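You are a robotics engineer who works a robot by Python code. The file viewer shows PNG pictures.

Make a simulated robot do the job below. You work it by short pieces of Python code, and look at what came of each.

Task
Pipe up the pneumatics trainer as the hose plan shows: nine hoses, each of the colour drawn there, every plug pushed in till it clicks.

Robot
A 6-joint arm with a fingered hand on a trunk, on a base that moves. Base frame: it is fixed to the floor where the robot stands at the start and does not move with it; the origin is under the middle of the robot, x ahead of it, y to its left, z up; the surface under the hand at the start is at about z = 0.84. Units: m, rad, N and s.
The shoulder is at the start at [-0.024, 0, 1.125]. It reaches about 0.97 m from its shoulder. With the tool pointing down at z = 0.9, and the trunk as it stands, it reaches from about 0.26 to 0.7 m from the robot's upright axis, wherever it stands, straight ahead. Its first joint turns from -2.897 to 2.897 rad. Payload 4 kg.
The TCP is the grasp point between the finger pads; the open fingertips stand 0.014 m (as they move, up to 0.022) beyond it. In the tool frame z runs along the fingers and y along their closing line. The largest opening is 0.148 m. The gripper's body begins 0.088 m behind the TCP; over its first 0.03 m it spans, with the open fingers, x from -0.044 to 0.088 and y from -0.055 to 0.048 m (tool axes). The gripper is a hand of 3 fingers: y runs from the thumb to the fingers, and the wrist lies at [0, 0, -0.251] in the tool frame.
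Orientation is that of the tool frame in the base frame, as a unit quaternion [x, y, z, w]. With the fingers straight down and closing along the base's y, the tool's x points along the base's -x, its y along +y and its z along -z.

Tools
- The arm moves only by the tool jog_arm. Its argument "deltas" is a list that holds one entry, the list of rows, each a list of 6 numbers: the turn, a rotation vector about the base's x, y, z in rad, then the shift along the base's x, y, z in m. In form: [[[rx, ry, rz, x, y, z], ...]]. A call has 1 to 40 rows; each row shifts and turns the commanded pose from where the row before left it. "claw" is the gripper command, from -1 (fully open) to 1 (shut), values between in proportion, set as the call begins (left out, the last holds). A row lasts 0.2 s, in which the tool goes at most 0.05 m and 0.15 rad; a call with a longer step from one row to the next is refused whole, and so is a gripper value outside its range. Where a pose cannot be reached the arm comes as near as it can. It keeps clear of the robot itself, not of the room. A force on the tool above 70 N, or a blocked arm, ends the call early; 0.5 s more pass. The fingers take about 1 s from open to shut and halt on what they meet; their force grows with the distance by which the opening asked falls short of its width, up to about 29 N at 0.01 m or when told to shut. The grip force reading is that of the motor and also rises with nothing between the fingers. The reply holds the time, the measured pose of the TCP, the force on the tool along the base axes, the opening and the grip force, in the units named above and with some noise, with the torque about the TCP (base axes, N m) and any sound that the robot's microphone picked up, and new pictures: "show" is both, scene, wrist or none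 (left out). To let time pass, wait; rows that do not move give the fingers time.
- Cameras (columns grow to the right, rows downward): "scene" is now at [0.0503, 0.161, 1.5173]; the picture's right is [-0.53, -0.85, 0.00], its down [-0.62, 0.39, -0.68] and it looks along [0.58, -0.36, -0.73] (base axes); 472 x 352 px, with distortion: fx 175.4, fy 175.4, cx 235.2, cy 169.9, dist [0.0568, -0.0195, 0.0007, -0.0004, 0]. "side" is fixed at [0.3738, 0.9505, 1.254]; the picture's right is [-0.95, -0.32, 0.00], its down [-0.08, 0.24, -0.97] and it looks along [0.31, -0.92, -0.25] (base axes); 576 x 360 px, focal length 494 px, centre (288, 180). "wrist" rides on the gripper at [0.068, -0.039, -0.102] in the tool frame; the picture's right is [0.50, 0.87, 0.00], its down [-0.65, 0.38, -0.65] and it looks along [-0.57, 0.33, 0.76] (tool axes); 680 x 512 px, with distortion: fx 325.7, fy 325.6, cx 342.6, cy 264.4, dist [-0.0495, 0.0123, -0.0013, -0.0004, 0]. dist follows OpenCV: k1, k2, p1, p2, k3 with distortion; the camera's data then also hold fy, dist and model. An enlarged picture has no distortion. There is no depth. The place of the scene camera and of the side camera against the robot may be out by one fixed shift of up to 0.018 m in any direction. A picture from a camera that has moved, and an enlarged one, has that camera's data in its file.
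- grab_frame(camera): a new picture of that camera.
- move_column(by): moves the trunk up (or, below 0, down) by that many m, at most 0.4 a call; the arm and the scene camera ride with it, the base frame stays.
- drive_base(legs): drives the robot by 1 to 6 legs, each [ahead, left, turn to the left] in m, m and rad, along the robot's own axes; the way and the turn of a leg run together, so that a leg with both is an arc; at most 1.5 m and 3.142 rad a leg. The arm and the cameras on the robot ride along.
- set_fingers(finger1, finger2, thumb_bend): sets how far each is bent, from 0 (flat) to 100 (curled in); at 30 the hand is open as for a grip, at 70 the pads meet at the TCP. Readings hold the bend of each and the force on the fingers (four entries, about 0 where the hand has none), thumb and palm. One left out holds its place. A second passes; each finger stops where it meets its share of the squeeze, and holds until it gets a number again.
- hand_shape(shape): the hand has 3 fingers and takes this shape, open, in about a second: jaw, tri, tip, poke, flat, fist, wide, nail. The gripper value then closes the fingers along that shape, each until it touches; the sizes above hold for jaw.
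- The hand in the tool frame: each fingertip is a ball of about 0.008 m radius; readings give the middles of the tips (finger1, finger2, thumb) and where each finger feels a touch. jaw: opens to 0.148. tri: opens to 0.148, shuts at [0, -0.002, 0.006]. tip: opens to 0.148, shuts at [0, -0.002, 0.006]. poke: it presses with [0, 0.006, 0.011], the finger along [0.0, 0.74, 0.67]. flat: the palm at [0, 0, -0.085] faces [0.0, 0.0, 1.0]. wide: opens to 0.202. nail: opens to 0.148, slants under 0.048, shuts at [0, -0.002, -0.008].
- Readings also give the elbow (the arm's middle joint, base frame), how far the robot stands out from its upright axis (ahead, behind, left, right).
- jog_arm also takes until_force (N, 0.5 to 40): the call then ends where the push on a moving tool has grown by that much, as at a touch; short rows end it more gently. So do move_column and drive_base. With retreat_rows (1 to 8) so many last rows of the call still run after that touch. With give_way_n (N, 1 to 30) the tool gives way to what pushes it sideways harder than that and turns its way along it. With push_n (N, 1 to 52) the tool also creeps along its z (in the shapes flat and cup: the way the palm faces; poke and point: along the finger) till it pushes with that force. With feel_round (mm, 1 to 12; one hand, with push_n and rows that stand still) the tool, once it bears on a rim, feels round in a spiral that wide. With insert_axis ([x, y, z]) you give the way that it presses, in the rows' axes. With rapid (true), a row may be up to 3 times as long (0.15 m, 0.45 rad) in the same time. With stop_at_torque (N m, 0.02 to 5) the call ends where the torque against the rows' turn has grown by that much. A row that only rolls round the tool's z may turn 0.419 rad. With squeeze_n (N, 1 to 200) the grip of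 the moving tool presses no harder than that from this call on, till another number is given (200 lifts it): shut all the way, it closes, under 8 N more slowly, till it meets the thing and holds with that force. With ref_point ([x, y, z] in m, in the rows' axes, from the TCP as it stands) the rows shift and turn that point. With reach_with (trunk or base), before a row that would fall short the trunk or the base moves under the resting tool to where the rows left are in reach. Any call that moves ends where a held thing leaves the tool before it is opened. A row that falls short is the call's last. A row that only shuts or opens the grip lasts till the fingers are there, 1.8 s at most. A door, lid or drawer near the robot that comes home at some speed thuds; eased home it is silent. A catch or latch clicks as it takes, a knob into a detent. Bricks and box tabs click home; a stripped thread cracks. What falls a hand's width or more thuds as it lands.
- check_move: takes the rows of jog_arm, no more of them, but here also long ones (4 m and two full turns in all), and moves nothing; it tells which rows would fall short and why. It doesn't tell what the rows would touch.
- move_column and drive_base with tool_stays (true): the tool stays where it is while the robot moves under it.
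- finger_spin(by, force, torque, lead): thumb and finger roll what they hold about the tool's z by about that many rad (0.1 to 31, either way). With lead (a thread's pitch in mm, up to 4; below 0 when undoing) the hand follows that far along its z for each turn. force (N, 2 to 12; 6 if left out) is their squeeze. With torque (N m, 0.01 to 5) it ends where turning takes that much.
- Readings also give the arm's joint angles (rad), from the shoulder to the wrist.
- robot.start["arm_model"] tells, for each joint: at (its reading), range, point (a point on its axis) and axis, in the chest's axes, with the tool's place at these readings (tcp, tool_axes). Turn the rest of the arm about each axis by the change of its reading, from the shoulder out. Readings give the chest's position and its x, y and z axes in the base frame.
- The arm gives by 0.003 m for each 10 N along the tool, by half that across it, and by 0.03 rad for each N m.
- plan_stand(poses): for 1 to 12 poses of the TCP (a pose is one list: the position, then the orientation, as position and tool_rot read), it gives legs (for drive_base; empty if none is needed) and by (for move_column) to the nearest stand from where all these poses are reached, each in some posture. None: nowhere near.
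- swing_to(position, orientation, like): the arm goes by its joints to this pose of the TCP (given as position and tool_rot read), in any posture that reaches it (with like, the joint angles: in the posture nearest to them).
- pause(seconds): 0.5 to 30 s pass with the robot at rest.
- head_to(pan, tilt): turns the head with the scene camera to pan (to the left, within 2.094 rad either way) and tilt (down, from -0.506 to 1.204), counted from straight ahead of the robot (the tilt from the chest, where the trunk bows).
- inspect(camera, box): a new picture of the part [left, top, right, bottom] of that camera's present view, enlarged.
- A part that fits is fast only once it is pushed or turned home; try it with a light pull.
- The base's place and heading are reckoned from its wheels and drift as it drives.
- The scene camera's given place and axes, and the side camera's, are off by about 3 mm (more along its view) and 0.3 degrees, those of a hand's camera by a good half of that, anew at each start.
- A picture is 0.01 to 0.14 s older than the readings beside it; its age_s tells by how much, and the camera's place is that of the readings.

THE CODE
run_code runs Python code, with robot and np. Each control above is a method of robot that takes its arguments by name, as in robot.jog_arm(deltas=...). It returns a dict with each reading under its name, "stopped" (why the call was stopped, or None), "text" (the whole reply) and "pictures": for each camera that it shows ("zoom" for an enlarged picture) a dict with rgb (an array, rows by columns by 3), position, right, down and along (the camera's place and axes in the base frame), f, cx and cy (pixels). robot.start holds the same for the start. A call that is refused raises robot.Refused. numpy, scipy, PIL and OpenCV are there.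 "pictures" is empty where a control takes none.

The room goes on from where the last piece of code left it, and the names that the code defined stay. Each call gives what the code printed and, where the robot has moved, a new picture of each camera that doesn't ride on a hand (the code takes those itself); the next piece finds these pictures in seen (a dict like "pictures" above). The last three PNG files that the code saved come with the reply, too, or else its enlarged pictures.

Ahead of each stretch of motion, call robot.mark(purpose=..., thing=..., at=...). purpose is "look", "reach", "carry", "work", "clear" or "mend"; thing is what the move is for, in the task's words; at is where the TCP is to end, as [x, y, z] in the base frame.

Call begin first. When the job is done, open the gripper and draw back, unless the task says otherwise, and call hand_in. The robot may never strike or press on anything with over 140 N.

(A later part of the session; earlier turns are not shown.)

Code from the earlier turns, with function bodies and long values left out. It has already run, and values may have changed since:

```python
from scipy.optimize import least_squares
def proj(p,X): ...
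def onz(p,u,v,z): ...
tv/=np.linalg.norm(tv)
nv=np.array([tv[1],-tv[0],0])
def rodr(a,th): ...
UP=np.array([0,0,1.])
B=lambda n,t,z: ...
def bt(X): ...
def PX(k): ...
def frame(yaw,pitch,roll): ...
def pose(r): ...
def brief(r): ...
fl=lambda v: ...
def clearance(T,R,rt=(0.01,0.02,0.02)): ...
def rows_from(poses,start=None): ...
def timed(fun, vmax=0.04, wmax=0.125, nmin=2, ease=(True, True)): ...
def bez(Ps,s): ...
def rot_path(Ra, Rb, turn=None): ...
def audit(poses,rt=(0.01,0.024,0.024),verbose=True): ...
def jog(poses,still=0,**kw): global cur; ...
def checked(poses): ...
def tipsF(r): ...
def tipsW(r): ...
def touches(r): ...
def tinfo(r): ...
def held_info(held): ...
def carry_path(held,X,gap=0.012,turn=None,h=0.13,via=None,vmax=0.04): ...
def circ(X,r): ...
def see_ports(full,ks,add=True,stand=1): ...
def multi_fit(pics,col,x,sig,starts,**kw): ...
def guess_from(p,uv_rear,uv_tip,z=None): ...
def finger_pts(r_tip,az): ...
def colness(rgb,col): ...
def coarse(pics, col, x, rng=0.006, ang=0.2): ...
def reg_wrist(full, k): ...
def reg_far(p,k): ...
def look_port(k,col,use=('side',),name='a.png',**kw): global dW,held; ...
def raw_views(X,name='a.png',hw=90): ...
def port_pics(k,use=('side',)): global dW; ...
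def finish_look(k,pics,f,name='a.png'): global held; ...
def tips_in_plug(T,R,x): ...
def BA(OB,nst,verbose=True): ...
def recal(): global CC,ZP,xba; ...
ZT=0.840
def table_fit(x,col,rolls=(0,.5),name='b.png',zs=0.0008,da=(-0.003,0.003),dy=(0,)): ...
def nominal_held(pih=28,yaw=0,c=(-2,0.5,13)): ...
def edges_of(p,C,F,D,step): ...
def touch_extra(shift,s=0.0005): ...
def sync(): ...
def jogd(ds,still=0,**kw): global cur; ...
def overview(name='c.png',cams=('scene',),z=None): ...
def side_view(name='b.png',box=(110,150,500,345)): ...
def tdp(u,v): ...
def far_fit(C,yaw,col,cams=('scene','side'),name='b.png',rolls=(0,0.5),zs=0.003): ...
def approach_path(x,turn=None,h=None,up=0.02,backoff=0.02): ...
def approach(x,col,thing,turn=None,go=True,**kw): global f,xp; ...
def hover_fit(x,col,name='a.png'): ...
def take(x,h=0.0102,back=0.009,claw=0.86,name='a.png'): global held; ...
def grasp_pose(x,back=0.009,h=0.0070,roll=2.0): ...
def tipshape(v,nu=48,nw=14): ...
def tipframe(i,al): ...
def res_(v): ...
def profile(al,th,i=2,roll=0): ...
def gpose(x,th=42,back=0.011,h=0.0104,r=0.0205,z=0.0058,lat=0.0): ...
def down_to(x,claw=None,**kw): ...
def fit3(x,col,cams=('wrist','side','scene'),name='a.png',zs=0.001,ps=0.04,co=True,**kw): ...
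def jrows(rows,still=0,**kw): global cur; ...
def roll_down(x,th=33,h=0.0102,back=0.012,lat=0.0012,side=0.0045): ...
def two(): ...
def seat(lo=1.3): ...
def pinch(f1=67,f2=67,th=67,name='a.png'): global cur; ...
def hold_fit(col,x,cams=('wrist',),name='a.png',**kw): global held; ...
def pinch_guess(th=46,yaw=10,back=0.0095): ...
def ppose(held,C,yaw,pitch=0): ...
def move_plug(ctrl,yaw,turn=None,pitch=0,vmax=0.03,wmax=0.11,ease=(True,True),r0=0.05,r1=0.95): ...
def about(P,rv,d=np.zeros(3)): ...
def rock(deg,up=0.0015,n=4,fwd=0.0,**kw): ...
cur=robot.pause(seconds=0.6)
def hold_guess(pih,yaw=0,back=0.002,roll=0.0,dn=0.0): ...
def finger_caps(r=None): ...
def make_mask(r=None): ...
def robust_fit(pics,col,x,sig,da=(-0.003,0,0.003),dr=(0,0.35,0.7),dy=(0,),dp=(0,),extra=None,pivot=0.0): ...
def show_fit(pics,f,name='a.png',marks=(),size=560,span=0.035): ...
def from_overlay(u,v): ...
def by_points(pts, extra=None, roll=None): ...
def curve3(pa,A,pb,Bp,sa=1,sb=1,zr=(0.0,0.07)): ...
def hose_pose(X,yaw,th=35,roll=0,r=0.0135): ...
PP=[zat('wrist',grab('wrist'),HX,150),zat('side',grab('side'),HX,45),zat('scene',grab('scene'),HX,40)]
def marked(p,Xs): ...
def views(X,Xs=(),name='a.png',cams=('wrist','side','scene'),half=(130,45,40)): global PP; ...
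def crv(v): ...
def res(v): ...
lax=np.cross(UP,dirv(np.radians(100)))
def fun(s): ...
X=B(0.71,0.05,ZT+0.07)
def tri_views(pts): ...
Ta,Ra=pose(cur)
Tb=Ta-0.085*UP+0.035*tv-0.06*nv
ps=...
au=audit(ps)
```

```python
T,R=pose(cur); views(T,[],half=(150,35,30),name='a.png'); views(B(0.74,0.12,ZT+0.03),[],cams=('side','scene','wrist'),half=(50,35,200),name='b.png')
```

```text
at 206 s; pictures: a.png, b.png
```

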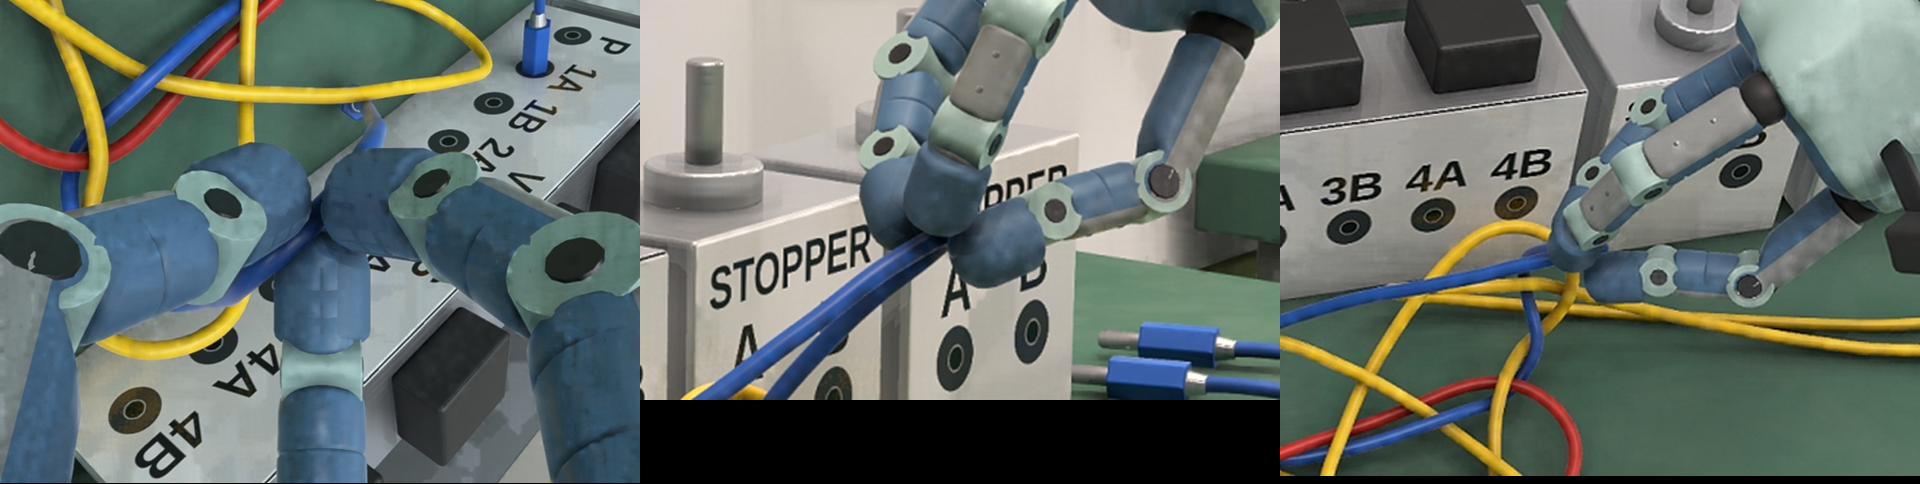

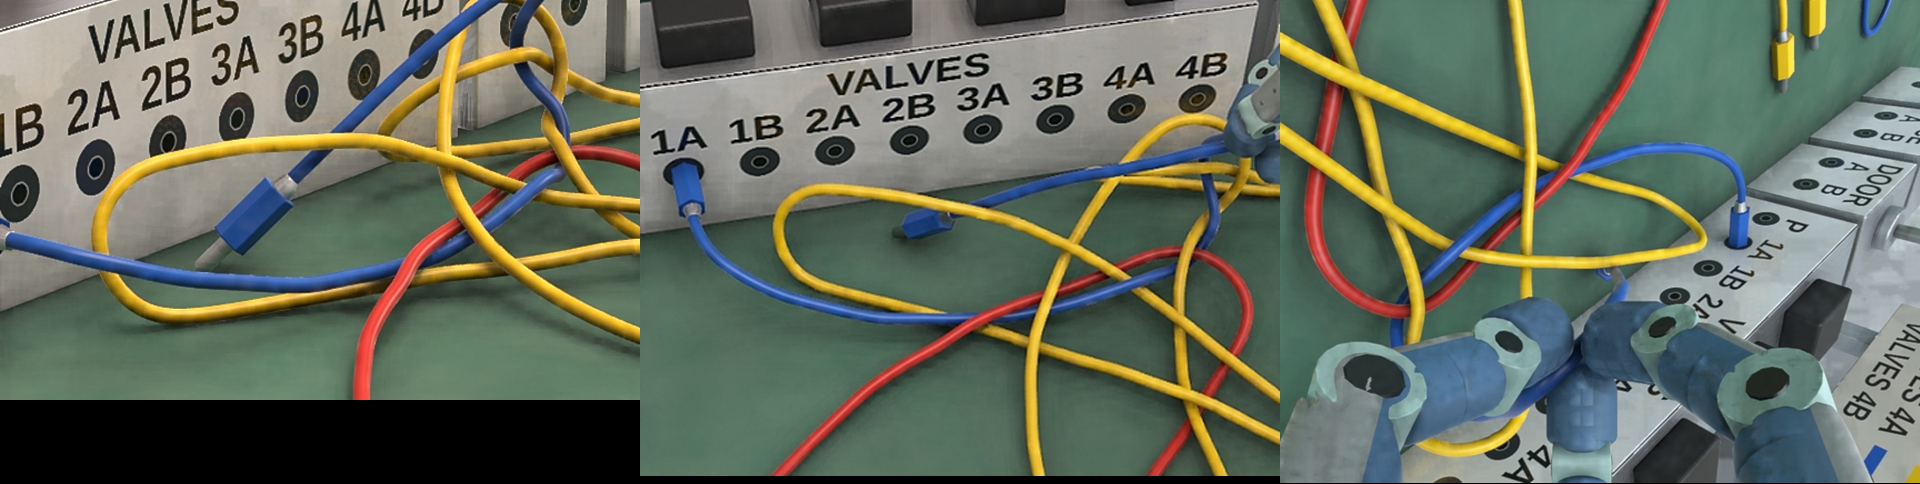

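```python
Ta,Ra=pose(cur); Tb=B(0.585,0.075,ZT+0.055)
ps=timed(lambda s:(bez([Ta,B(0.62,0.02,ZT+0.14),B(0.59,0.06,ZT+0.10),Tb],s),Ra),vmax=0.02,wmax=0.1); au=audit(ps); c=checked(ps)
if au['box']>0.003 and au['lim']>0.04 and 'every row is in reach' in c['text']:
    jog(ps); sync(); T,R=pose(cur); views(B(0.68,0.10,ZT+0.03),[],cams=('side','scene','wrist'),half=(80,55,250))
```

```text
audit {'n': 10.0, 'err': 0.0, 'lim': 0.553, 'j5': 1.043, 'dq': 0.077, 'box': 0.096, 'table': 0.026} q_end [ 0.81  0.65  2.01 -2.08 -1.04  0.95]
check: every row is in reach | fingertips at the last pose, as now bent (base frame): [[0.576, -0.125, 0.897], [0.588, -0.137, 0.89], [0.569, -0.135, 0.884]]
t 208.9 stopped None TCP [0.5863 0.0761 0.8946] F [ 0.5 -0.5  0. ] q [ 0.8   0.65  2.01 -2.08 -1.03  0.95]
  bend [70.0, 68.0, 68.0] ff [0.0, 0.1, 0.0, 0.1, 0.0, 0.1] gf 0.5 tips [[0.0077, 0.005, 0.0061], [-0.0099, 0.0056, 0.007], [0.0004, -0.0105, 0.0057]]
  >> joints allow a turn about the tool's z of: [1.92, -3.84]
  miss mm [ 1.3  1.1 -0.4] mrad [-7.   1.3 -1.3]
at 209 s; pictures: scene, side, a.png
```

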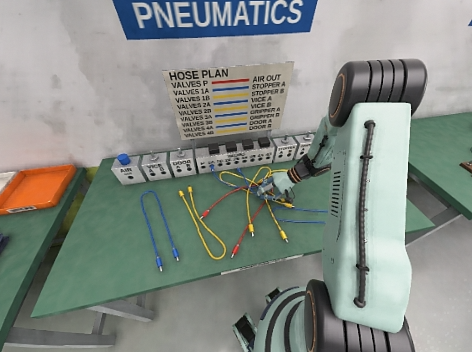

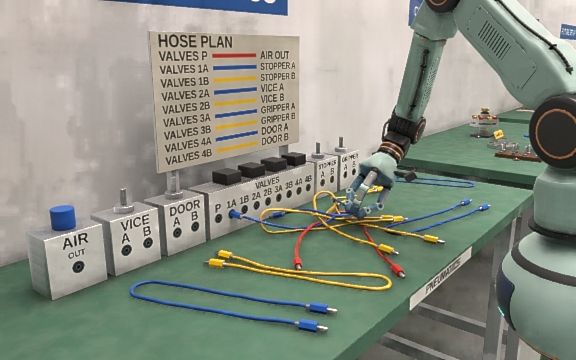

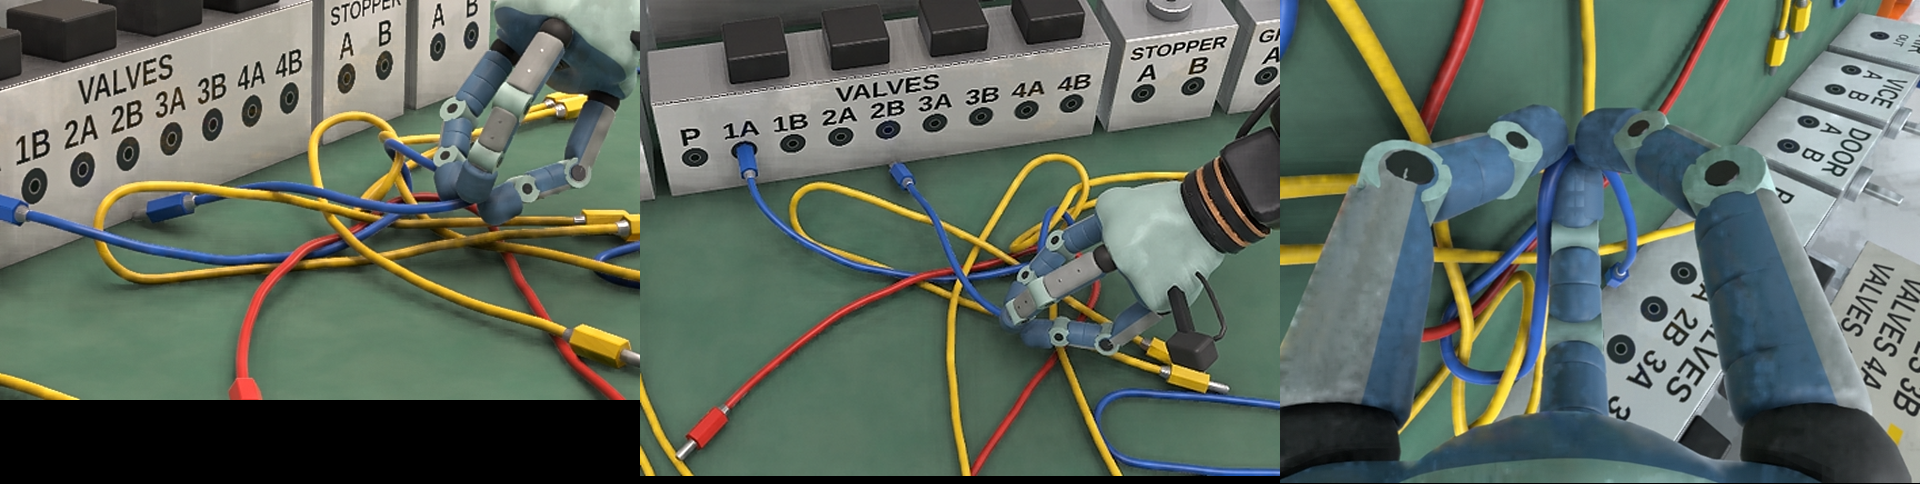

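```python
Ta,Ra=pose(cur); Tb=B(0.543,0.048,ZT+0.048)
ps=timed(lambda s:(Ta+(Tb-Ta)*s,Ra),vmax=0.016,wmax=0.1); au=audit(ps); c=checked(ps)
if au['box']>0.003 and au['lim']>0.04 and 'every row is in reach' in c['text']:
    jog(ps); sync(); T,R=pose(cur); views(B(0.68,0.10,ZT+0.03),[],cams=('side','scene'),half=(70,50))
```

```text
audit {'n': 5.0, 'err': 0.0, 'lim': 0.47, 'j5': 1.032, 'dq': 0.03, 'box': 0.165, 'table': 0.019} q_end [ 0.9   0.65  2.1  -2.11 -1.03  0.85]
check: every row is in reach | fingertips at the last pose, as now bent (base frame): [[0.527, -0.135, 0.891], [0.538, -0.147, 0.885], [0.519, -0.145, 0.879]]
t 210.3 stopped None TCP [0.5436 0.0495 0.8896] F [0.4 0.3 0. ] q [ 0.9   0.64  2.1  -2.11 -1.03  0.85]
  bend [70.0, 67.0, 68.0] ff [0.1, 0.0, 0.0, 0.0, 0.0, 0.0] gf 1.0 tips [[0.0077, 0.005, 0.0061], [-0.0099, 0.0056, 0.007], [0.0004, -0.0105, 0.0057]]
  >> joints allow a turn about the tool's z of: [2.094, -3.84]
  miss mm [0.6 1.5 1.6] mrad [-1.  -1.6  0. ]
at 210 s; pictures: scene, side, a.png
```

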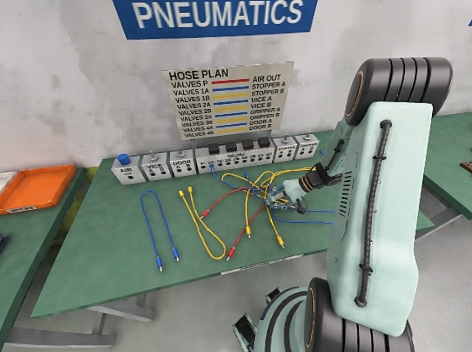

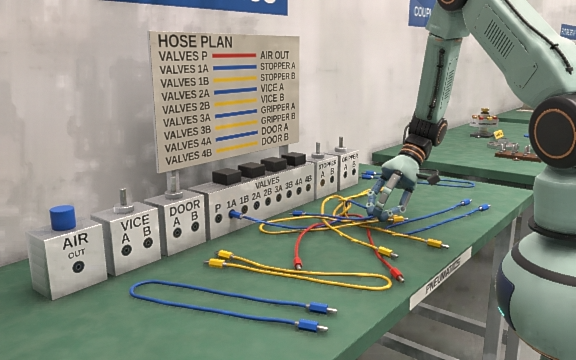

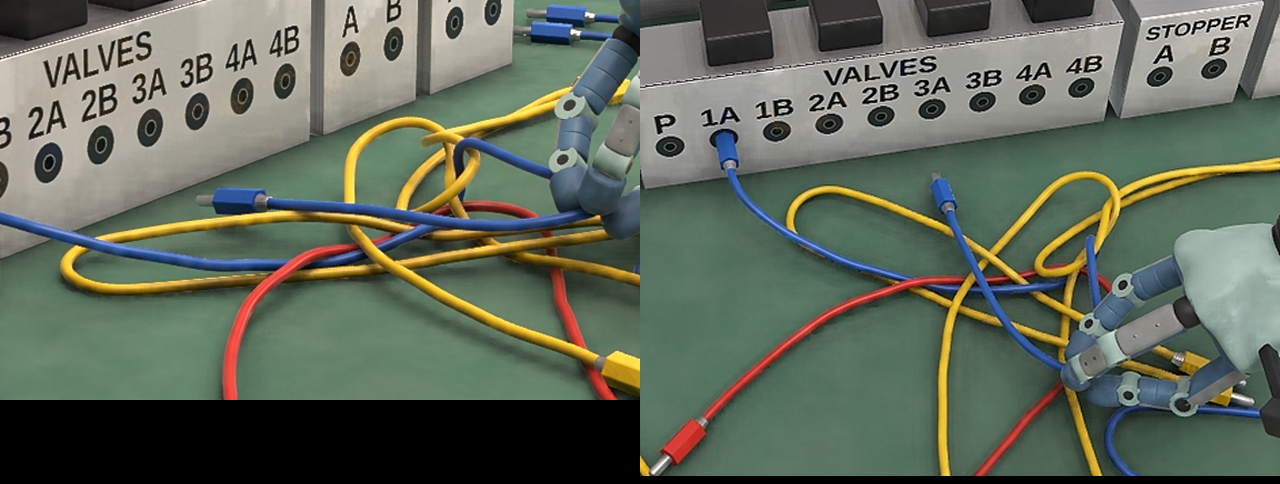

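```python
robot.mark(purpose='clear',thing='blue hose',at=fl(B(0.60,0.06,ZT+0.12)))
jrows([np.r_[0,0,0,-0.007*UP],np.r_[0,0,0,-0.007*UP]])
jrows([np.r_[0,0,0,0,0,0],np.r_[0,0,0,0.006*UP],np.r_[0,0,0,0.02*UP],np.r_[0,0,0,0.03*UP+0.005*nv],np.r_[0,0,0,0.02*UP+0.01*nv]],claw=0.6)
views(B(0.68,0.10,ZT+0.03),[],cams=('side','scene'),half=(70,50))
```

```text
t 211.2 stopped None TCP [0.5425 0.0489 0.8753] F [0.7 0.1 0.4] q [ 0.9   0.68  2.09 -2.09 -1.02  0.82]
  bend [70.0, 67.0, 68.0] ff [0.1, 0.0, 0.0, 0.0, 0.1, 0.0] gf 0.6 tips [[0.0077, 0.005, 0.0061], [-0.0099, 0.0056, 0.007], [0.0004, -0.0105, 0.0057]]
  >> joints allow a turn about the tool's z of: [2.094, -3.84]
  moved [  1.1   0.8 -14.1]
t 213.4 stopped None TCP [0.5591 0.0498 0.9507] F [-0.   1.2 -0.4] q [ 0.89  0.51  2.07 -2.18 -1.12  1.01]
  bend [62.0, 63.0, 62.0] ff [0.0, 0.0, 0.1, 0.0, 0.1, 0.0] gf 0.0 tips [[0.0184, 0.011, 0.006], [-0.0197, 0.0115, 0.0044], [-0.0005, -0.023, 0.006]]
  >> joints allow a turn about the tool's z of: [1.92, -4.014]
  moved [16.1  0.8 76.7]
at 214 s; pictures: scene, side, a.png
```

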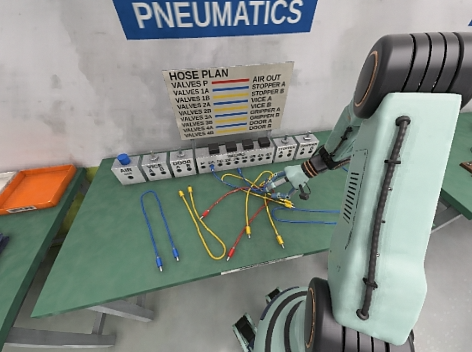

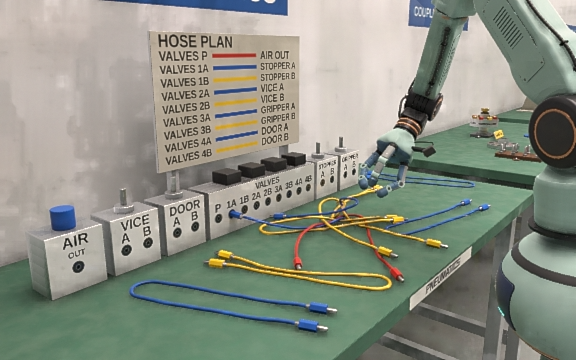

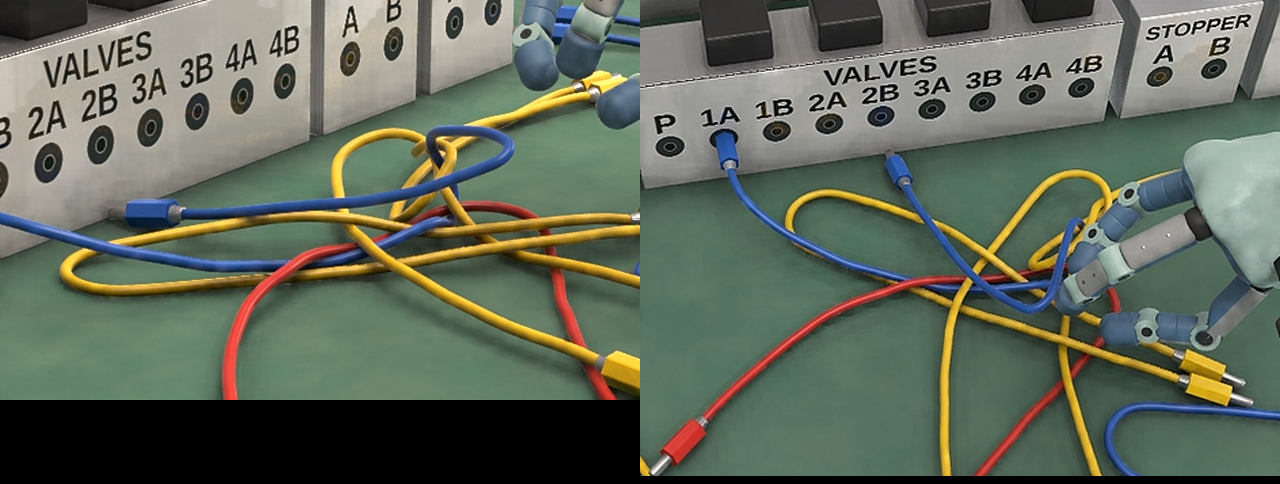

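```python
Xt=tri_views([(110,212),(886,150)]); Xc=tri_views([(181,212),(907,186)]); d=Xt-Xc; d/=np.linalg.norm(d)
def x_from(Xt,Xc):
    d=Xt-Xc; d=d/np.linalg.norm(d); return np.r_[0.5*(Xt+Xc)-0.005*d,np.arctan2(d@tv,d@nv),np.arcsin(d[2]),0]
x=x_from(Xt,Xc); print(np.degrees(x[3:]))
xp=fit3(x,'b',name='b.png',co=False,zs=0.003,ps=0.12,dr=(0,0.35,0.7))
```

```text
[0.8049 0.1295 0.006 ] res mm 0.7
[0.7573 0.1234 0.0135] res mm 0.7
[ 7.2597 -8.9141  0.    ]
plug [0.7762 0.1254 0.8497] [  3.8 -11.2  63.2] [0, 80, 48] 0.2
at 214 s; pictures: b.png
```

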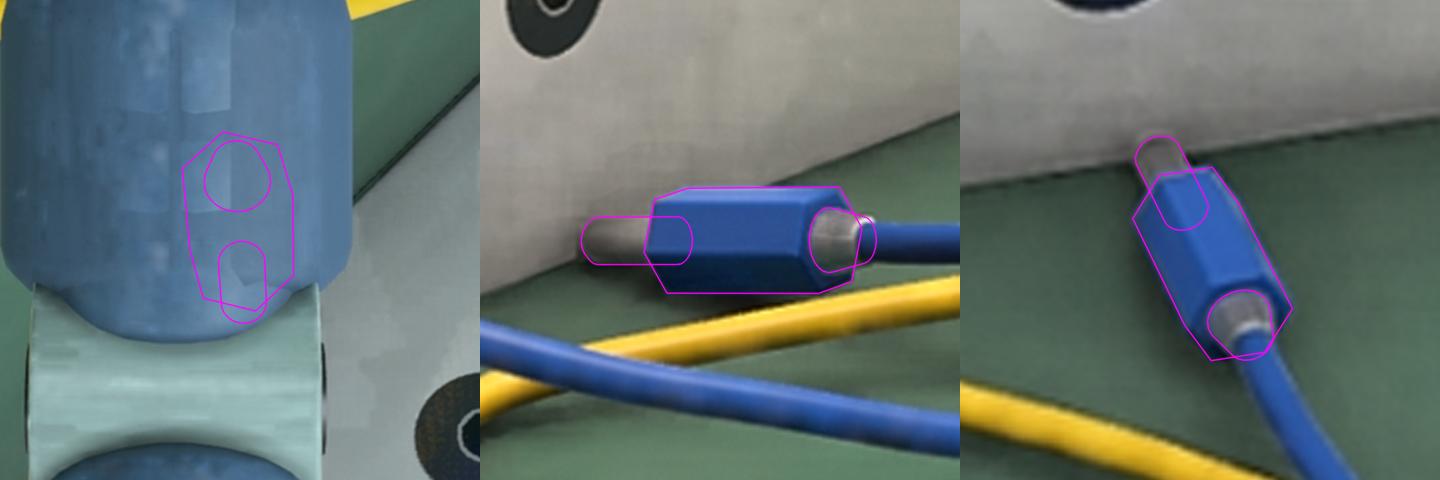

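```python
def hover_path(Th,Rh,turn=None,h=0.11,vmax=0.04,wmax=0.125,pull=None):
    Ta,Ra=pose(cur); rp=rot_path(Ra,Rh,None if turn is None else np.radians(turn)); c1=Ta+0.25*(Th-Ta); c2=Th.copy()
    if pull is not None: c2=c2+pull
    zz=max(Ta[2],ZT+h); c1[2]=zz; c2[2]=max(ZT+h,0.5*(zz+Th[2]))
    return timed(lambda s:(bez([Ta,c1,c2,Th],s),rp(min(1,s/0.85))),vmax=vmax,wmax=wmax)
def run(ps,box=0.003,lim=0.03,skip=0,**kw):
    au=audit(ps); bx=min(clearance(T_,R_,(0.02,0.022,0.022))[0] for T_,R_ in ps[skip:]); c=robot.check_move(deltas=[rows_from(ps)]); ok='every row is in reach' in c['text']
    if not ok: print(c['text'][:500])
    if not(ok and au['lim']>lim and bx>box and au['err']<1e-3): print('NOT RUN',round(bx,4)); return False
    jog(ps,**kw); sync(); return True
Tg,Rg=gpose(xp,th=48,back=0.008,h=0.0112); print(clearance(Tg,Rg,(0.0205,)*3))
Th=Tg+0.028*UP-0.014*nv; robot.mark(purpose='reach',thing='blue hose plug',at=fl(Tg))
ps=hover_path(Th,Rg,h=0.12,pull=-0.03*nv)
if run(ps,claw=0.66):
    y=fit3(xp,'b',name='b.png',co=False,zs=0.002,ps=0.06,dr=(0,),da=(0,)); print((frame(xp[3],0,0).T@(y[:3]-xp[:3])*1e3).round(1))
```

```text
(np.float64(0.0070188269387581135), np.float64(0.0007279126660105772))
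audit {'n': 17.0, 'err': 0.0, 'lim': 0.306, 'j5': 0.528, 'dq': 0.223, 'box': 0.026, 'table': 0.027} q_end [ 0.31  0.61  2.11 -0.06 -0.54  1.13]
t 217.3 stopped None TCP [0.7552 0.1265 0.8906] F [-0.3 -0.3 -0.1] q [ 0.3   0.61  2.11 -0.05 -0.55  1.12]
  bend [63.0, 63.0, 63.0] ff [0.1, 0.0, 0.1, 0.0, 0.0, 0.1] gf 0.1 tips [[0.0175, 0.0098, 0.0057], [-0.0177, 0.0099, 0.006], [0.0003, -0.0205, 0.0061]]
  >> joints allow a turn about the tool's z of: [1.745, -4.014]
  miss mm [-1.6  1.5 -0.1] mrad [-1.  -0.4 -3.7]
plug [0.7778 0.1245 0.8468] [  4.5 -11.1  58.3] [102, 51, 0] 0.35
[ 1.6 -0.9 -3. ]
at 217 s; pictures: scene, side, b.png
```

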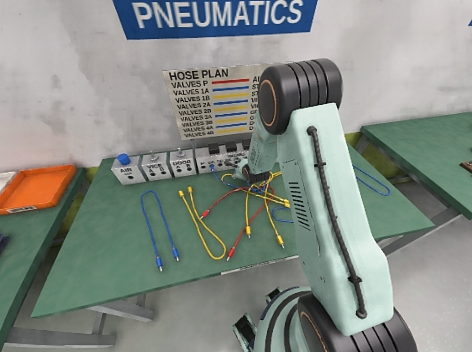

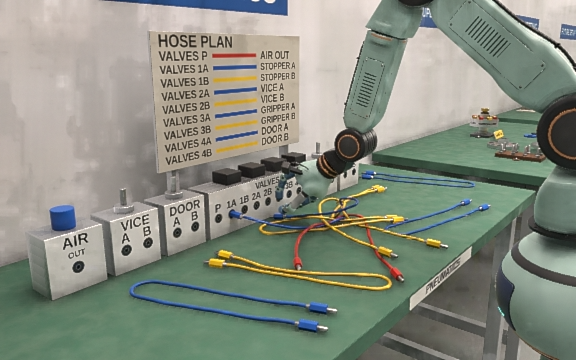

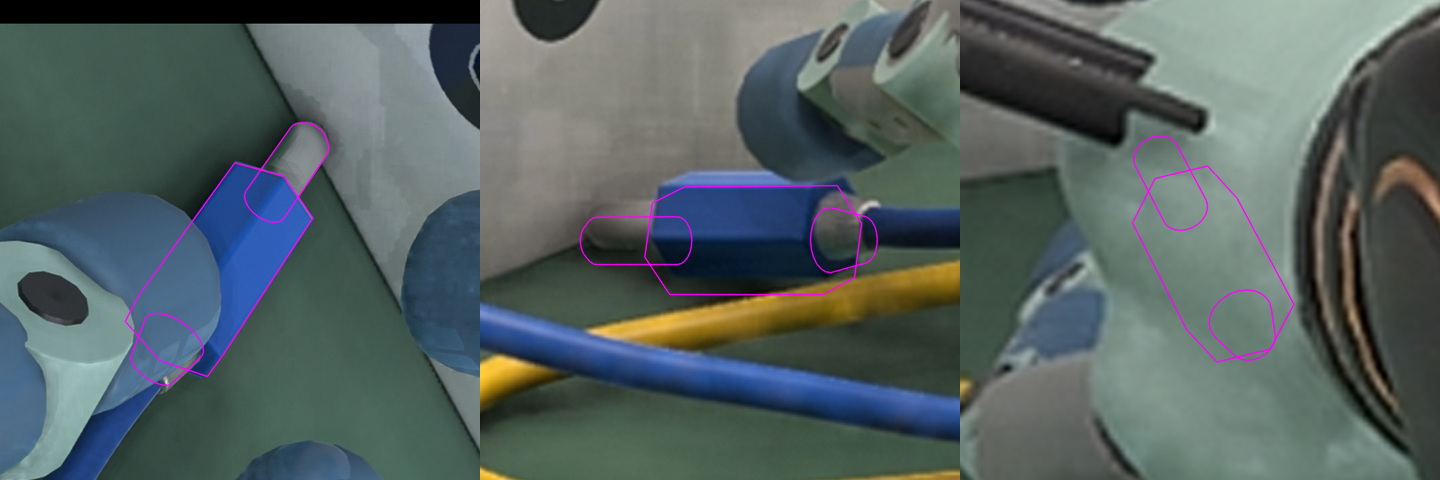

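```python
import inspect as _i, time
brief(cur); print(bt(xp[:3]),np.degrees(xp[3:]))
y=fit3(xp.copy(),'b',co=False,zs=0.0005,ps=0.03,da=(0,),dr=(0,))
side_view()
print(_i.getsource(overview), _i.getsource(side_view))
```

```text
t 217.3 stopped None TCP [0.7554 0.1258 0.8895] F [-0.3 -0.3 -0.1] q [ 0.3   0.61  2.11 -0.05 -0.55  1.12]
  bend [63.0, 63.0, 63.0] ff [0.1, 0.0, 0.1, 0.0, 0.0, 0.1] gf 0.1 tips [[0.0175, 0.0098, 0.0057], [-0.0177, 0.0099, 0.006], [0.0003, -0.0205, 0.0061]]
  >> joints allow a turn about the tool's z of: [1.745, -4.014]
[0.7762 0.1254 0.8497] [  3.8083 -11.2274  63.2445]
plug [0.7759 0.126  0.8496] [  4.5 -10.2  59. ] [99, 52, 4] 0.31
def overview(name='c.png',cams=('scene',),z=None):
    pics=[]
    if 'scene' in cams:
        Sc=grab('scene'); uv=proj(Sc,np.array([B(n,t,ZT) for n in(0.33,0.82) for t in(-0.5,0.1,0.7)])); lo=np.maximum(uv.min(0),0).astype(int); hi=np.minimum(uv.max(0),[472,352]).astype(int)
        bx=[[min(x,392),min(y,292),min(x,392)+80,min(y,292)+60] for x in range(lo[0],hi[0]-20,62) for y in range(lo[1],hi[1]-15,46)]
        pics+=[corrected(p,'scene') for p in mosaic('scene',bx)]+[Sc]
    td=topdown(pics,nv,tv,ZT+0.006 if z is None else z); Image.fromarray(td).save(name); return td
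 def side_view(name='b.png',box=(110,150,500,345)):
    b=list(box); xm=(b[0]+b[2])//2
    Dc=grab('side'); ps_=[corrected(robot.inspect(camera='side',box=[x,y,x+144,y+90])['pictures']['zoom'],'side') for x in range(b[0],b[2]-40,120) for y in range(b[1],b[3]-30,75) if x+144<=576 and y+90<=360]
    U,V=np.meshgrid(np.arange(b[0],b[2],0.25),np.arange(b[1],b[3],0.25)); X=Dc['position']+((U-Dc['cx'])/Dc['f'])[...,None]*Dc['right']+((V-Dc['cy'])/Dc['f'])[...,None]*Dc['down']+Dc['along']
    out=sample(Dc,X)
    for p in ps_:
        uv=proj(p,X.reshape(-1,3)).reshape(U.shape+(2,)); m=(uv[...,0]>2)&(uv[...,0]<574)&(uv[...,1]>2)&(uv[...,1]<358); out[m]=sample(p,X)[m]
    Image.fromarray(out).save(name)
at 217 s; pictures: a.png, b.png
```

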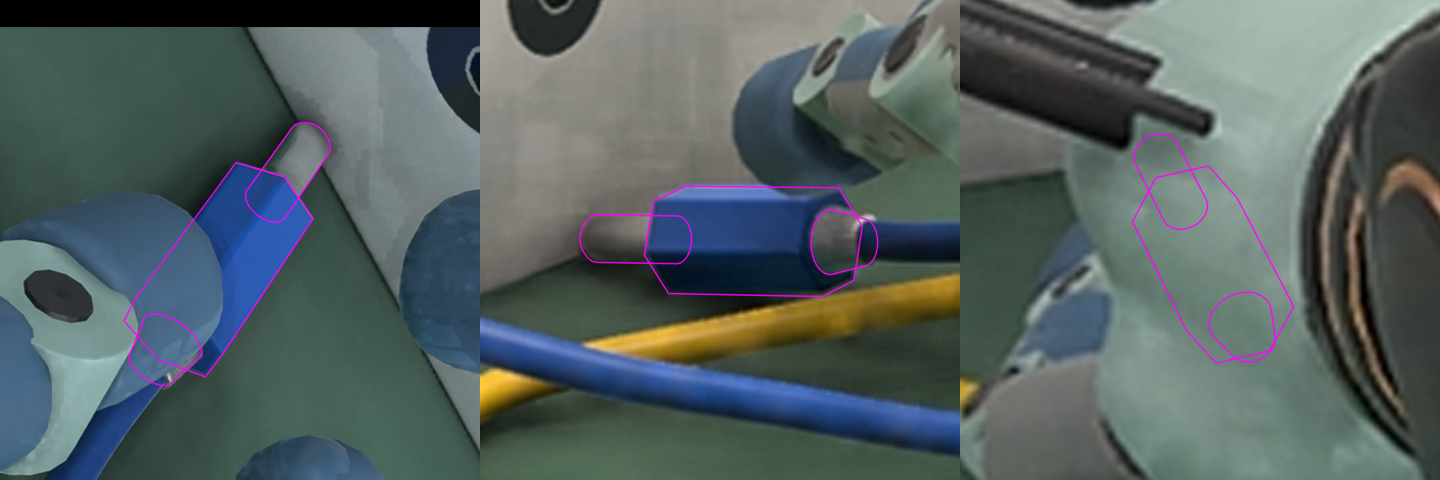

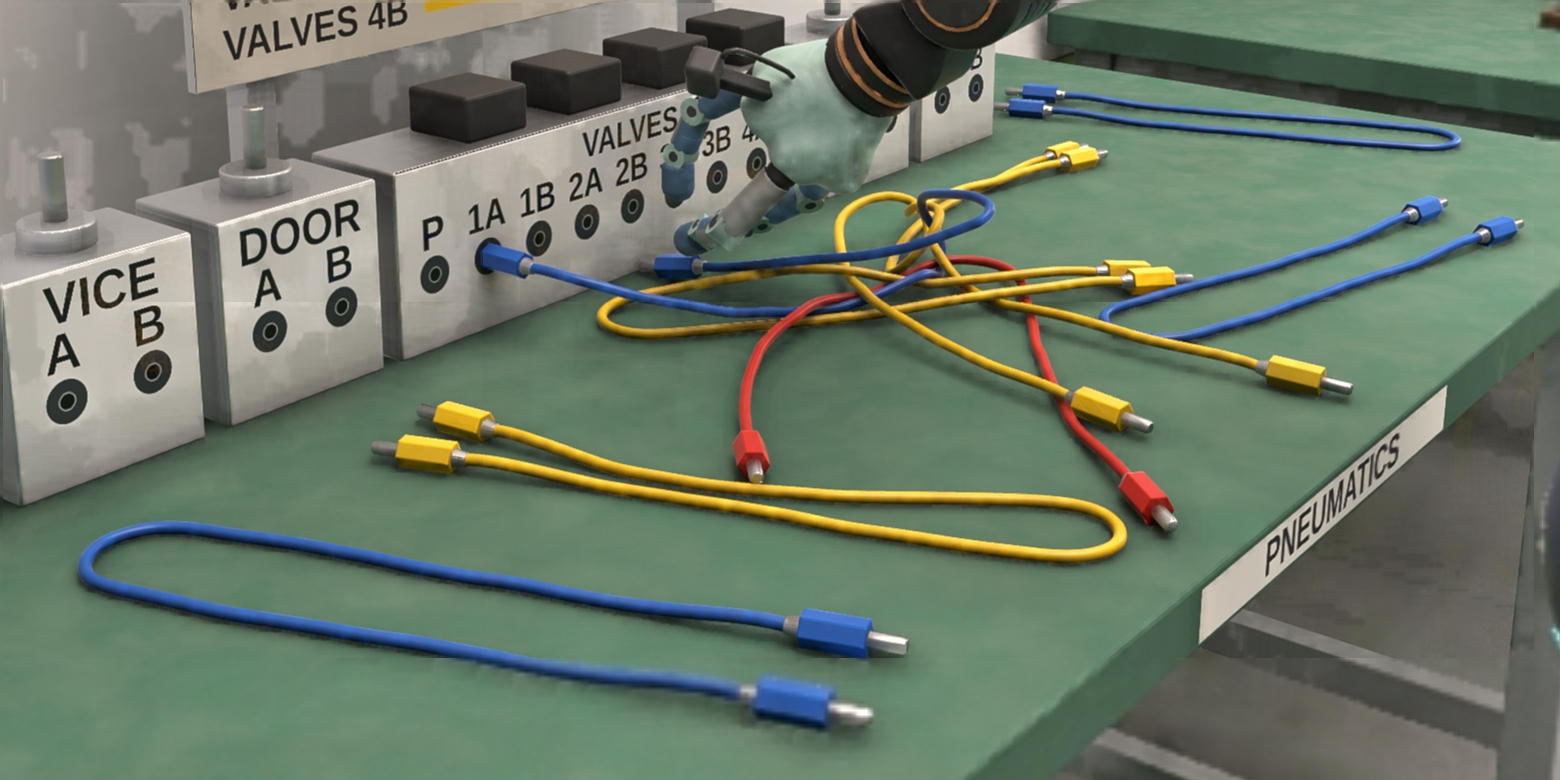

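```python
xp=y.copy()
Tg,Rg=gpose(xp,th=48,back=0.008,h=0.0112)
robot.mark(purpose='reach',thing='blue hose plug',at=fl(Tg))
down_to(xp,th=48,back=0.008,h=0.0112)
y=fit3(xp.copy(),'b',cams=('wrist','side'),co=False,zs=0.0005,ps=0.03,da=(0,),dr=(0,))
print(tips_in_plug(*pose(cur),y).round(1).tolist())
```

```text
audit {'n': 4.0, 'err': 0.0, 'lim': 0.473, 'j5': 0.543, 'dq': 0.035, 'box': 0.012, 'table': -0.001} q_end [ 0.31  0.7   2.05 -0.08 -0.57  1.13]
t 218.5 stopped None TCP [0.7706 0.1243 0.8624] F [0.3 0.6 0. ] q [ 0.31  0.7   2.05 -0.09 -0.57  1.13]
  bend [63.0, 63.0, 63.0] ff [0.0, 0.0, 0.0, 0.0, 0.1, 0.0] gf 0.0 tips [[0.0175, 0.0098, 0.0057], [-0.0177, 0.0099, 0.006], [0.0003, -0.0205, 0.0061]]
  >> joints allow a turn about the tool's z of: [1.745, -4.014]
  miss mm [ 0.1 -1.3 -0.3] mrad [-2.6 -0.   3.4]
[[12.7, -0.6, 24.9], [-7.3, -18.4, 2.1], [-7.1, 17.0, 2.2]] h [34.5 11.7 11.8]
plug [0.7772 0.1247 0.849 ] [ 4.4 -9.4 59.2] [136, 37] 0.36
[[11.5, 0.9, 25.5], [-8.5, -17.0, 2.7], [-8.4, 18.3, 2.8]]
at 219 s; pictures: scene, side, a.png
```

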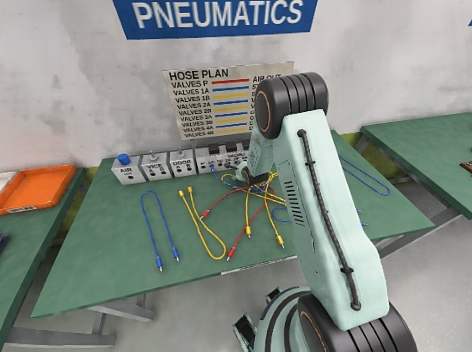

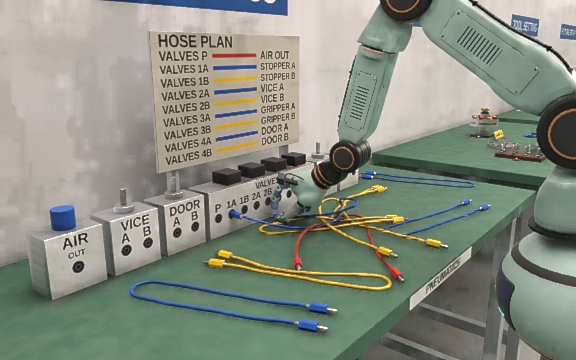

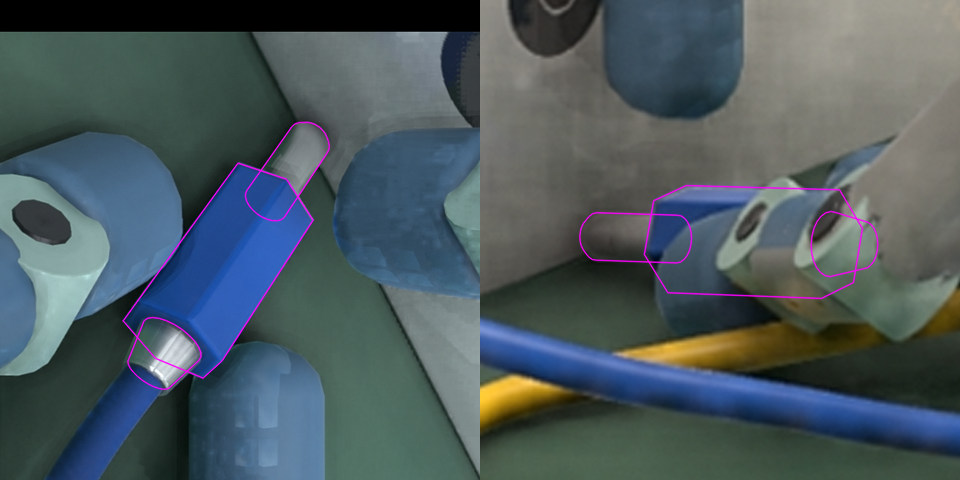

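```python
xp=y.copy()
jogd([(0,0,-1.0)])
jog([],still=3,claw=0.86,squeeze_n=5); tinfo(cur); sync(); print(tips_in_plug(*pose(cur),xp).round(1).tolist(), ((tipsW(cur)[:,2]-ZT)*1e3).round(1))
y=fit3(xp.copy(),'b',cams=('wrist','side'),co=False,zs=0.002,ps=0.1,da=(0,),dr=(0,))
print(tips_in_plug(*pose(cur),y).round(1).tolist())
```

```text
t 219.1 stopped None TCP [0.77   0.1243 0.8607] F [ 0.  -0.9  0.3] q [ 0.31  0.7   2.04 -0.09 -0.57  1.13]
  bend [63.0, 63.0, 63.0] ff [0.1, 0.0, 0.1, 0.1, 0.1, 0.0] gf 0.0 tips [[0.0175, 0.0098, 0.0057], [-0.0177, 0.0099, 0.006], [0.0003, -0.0205, 0.0061]]
  >> joints allow a turn about the tool's z of: [1.745, -4.014]
  moved [ 0.1 -0.9 -1.4]
t 220.3 stopped None TCP [0.7702 0.1244 0.8607] F [-0.7 -0.9 -0.5] q [ 0.31  0.7   2.05 -0.09 -0.57  1.13]
  bend [71.0, 67.0, 66.0] ff [0.4, 5.1, 0.1, 0.0, 4.5, 0.0] gf 4.2 tips [[0.0069, 0.0043, 0.003], [-0.0109, 0.009, 0.0055], [0.0002, -0.0154, 0.0064]]
  >> mean force: [-0.54, 0.21, 0.04]
  >> touch: [[0.0013, 0.0023, 0.0057], [-0.0079, 0.0041, 0.0046], [-0.0044, -0.0106, 0.0062]]
  >> joints allow a turn about the tool's z of: [1.745, -4.014]
  touch f1 [ 2.3 -1.3  5.7] h 18.6
  touch f2 [-4.8 -7.5  4.6] h 14.1
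  touch th [-9.1  7.   6.2] h 9.8
[[0.9, -0.7, 17.0], [-5.9, -13.7, 5.7], [-7.1, 12.9, 3.1]] [26.1 14.7 12.1]
plug [0.7772 0.1237 0.8506] [  5.6 -12.7  47.2] [79, 37] 0.31
[[0.9, 0.3, 15.5], [-6.2, -12.6, 4.1], [-6.8, 14.1, 1.5]]
at 220 s; pictures: scene, side, a.png
```

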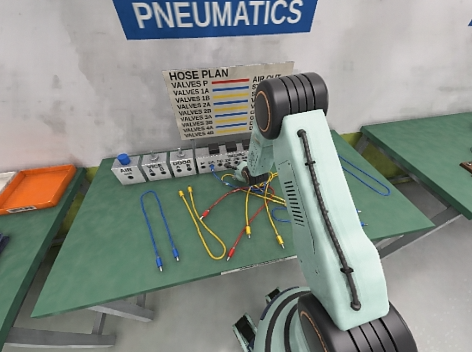

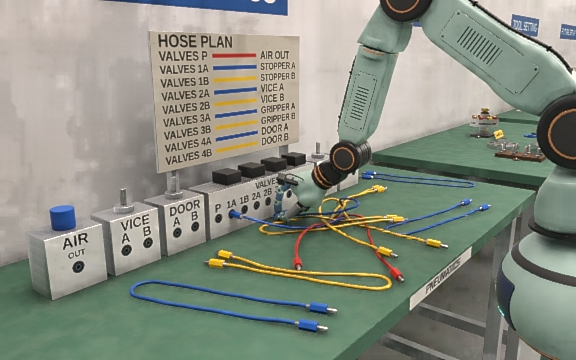

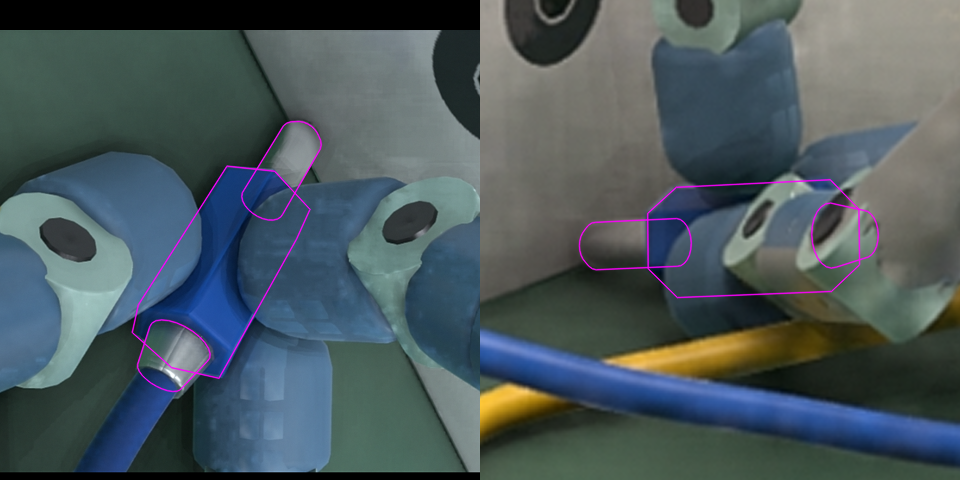

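```python
T,R=pose(cur)
robot.mark(purpose='carry',thing='blue hose plug to STOPPER A',at=fl(T-0.012*nv+0.02*UP))
jogd([(-0.5,0,1),(-1.5,0,3),(-3,0,6),(-4,0,8)],claw=0.86,squeeze_n=11)
print(tipsF(cur).round(1).tolist())
x=y.copy(); x[:3]+=pose(cur)[0]-T
f=hold_fit('b',x,cams=('wrist','side'))
```

```text
t 221.6 stopped None TCP [0.7608 0.1246 0.8799] F [-0.1 -0.7  0.7] q [ 0.31  0.64  2.09 -0.09 -0.56  1.13]
  bend [71.0, 68.0, 66.0] ff [1.5, 5.1, 0.1, 0.0, 4.9, 0.0] gf 4.5 tips [[0.0053, 0.003, 0.0023], [-0.0092, 0.0093, 0.006], [-0.0005, -0.0143, 0.0057]]
  >> touch: [[0.0007, 0.0013, 0.0058], [-0.0073, 0.0044, 0.0053], [-0.0035, -0.0093, 0.0055]]
  >> joints allow a turn about the tool's z of: [1.745, -4.014]
  touch f1 [ 1.3 -0.8  5.8] h 37.0
  touch f2 [-4.1 -7.5  5.3] h 33.3
  touch th [-7.7  6.3  5.5] h 30.5
  moved [-9.7  0.6 18.4]
[[6.1, 0.1, 2.3], [-3.3, -12.7, 6.0], [-7.6, 12.1, 5.7]]
plug [0.7686 0.1241 0.867 ] [  7.5 -12.2  28.3] [64, 51] 0.37
held c [-4.7 -0.8 14.8] pitch-in-hand 29.8 yaw 2.9
   f1 touch in plug [-4.8  4.7  8.4] tip [-5.4  8.2 13.3]
   f2 touch in plug [-8.2 -3.1  7.6] tip [-7.5 -7.6 10.3]
   th touch in plug [-9.1  7.6 -1.7] tip [-8.6 12.7 -4.5]
at 222 s; pictures: scene, side, a.png
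```

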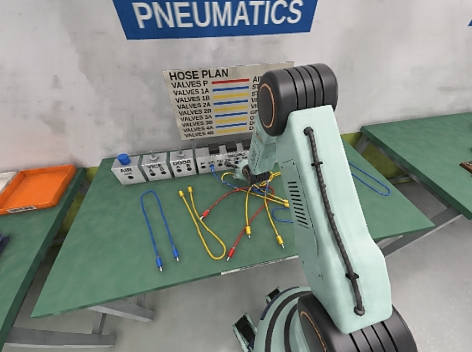

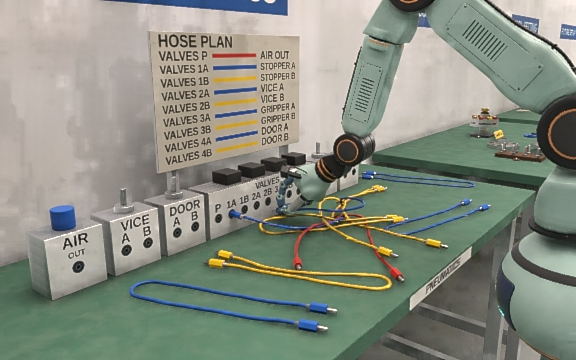

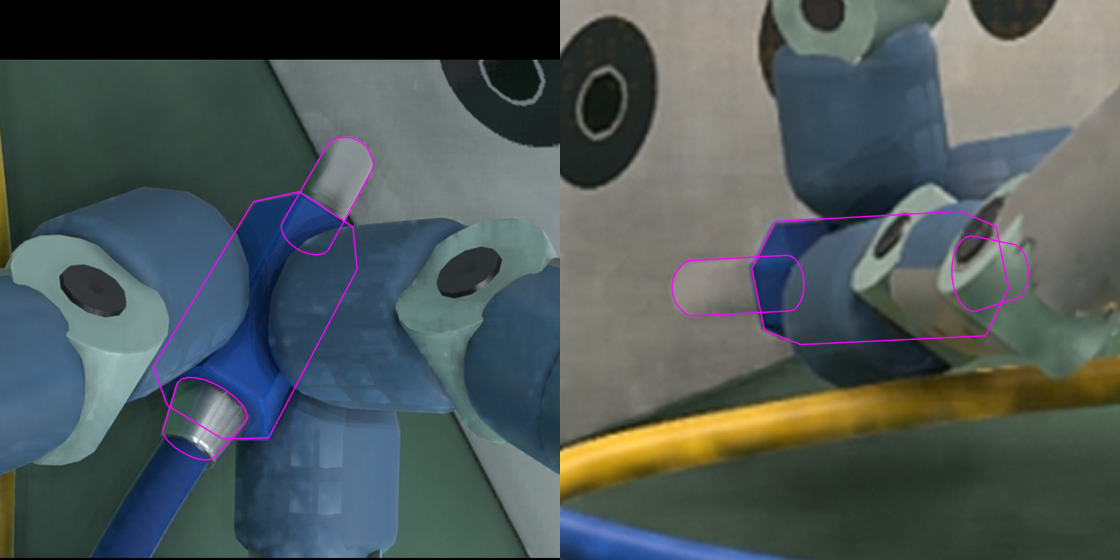

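```python
X=PX('SA'); print(bt(X))
Cb=X-nv*(0.018+0.030)
ps=move_plug([B(0.74,0.10,0.915),B(0.715,-0.07,0.935),Cb-0.025*nv+0.004*UP,Cb],0,pitch=0,vmax=0.025)
robot.mark(purpose='carry',thing='blue hose plug to STOPPER A',at=fl(ps[-1][0]))
ok=run(ps,until_force=None) if False else run(ps)
tinfo(cur); print(tipsF(cur).round(1).tolist())
side_view()
```

```text
[ 0.8064 -0.1022  0.8849]
audit {'n': 12.0, 'err': 0.0, 'lim': 0.336, 'j5': 0.553, 'dq': 0.062, 'box': 0.027, 'table': 0.026} q_end [ 0.79  0.74  2.08 -0.5  -0.88  1.28]
t 224.5 stopped None TCP [ 0.7491 -0.0994  0.8962] F [ 0.1  0.7 -0.3] q [ 0.79  0.74  2.08 -0.49 -0.88  1.28]
  bend [71.0, 67.0, 66.0] ff [0.2, 4.4, 0.1, 0.1, 4.8, 0.1] gf 5.6 tips [[0.0064, 0.0041, 0.0032], [-0.0101, 0.0104, 0.0048], [-0.0005, -0.0143, 0.0057]]
  >> touch: [-, [-0.0086, 0.0053, 0.0079], [-0.0027, -0.0103, 0.0049]]
  >> joints allow a turn about the tool's z of: [1.745, -4.189]
  miss mm [ 1.1  1.6 -0.2] mrad [-2.4 -0.9 -2.3]
  touch f2 [-4.8 -8.9  7.9] h 47.4
  touch th [-7.5  7.6  4.9] h 46.7
[[7.6, -0.4, 3.2], [-3.5, -14.1, 4.8], [-7.6, 12.1, 5.7]]
at 225 s; pictures: scene, side, b.png
```

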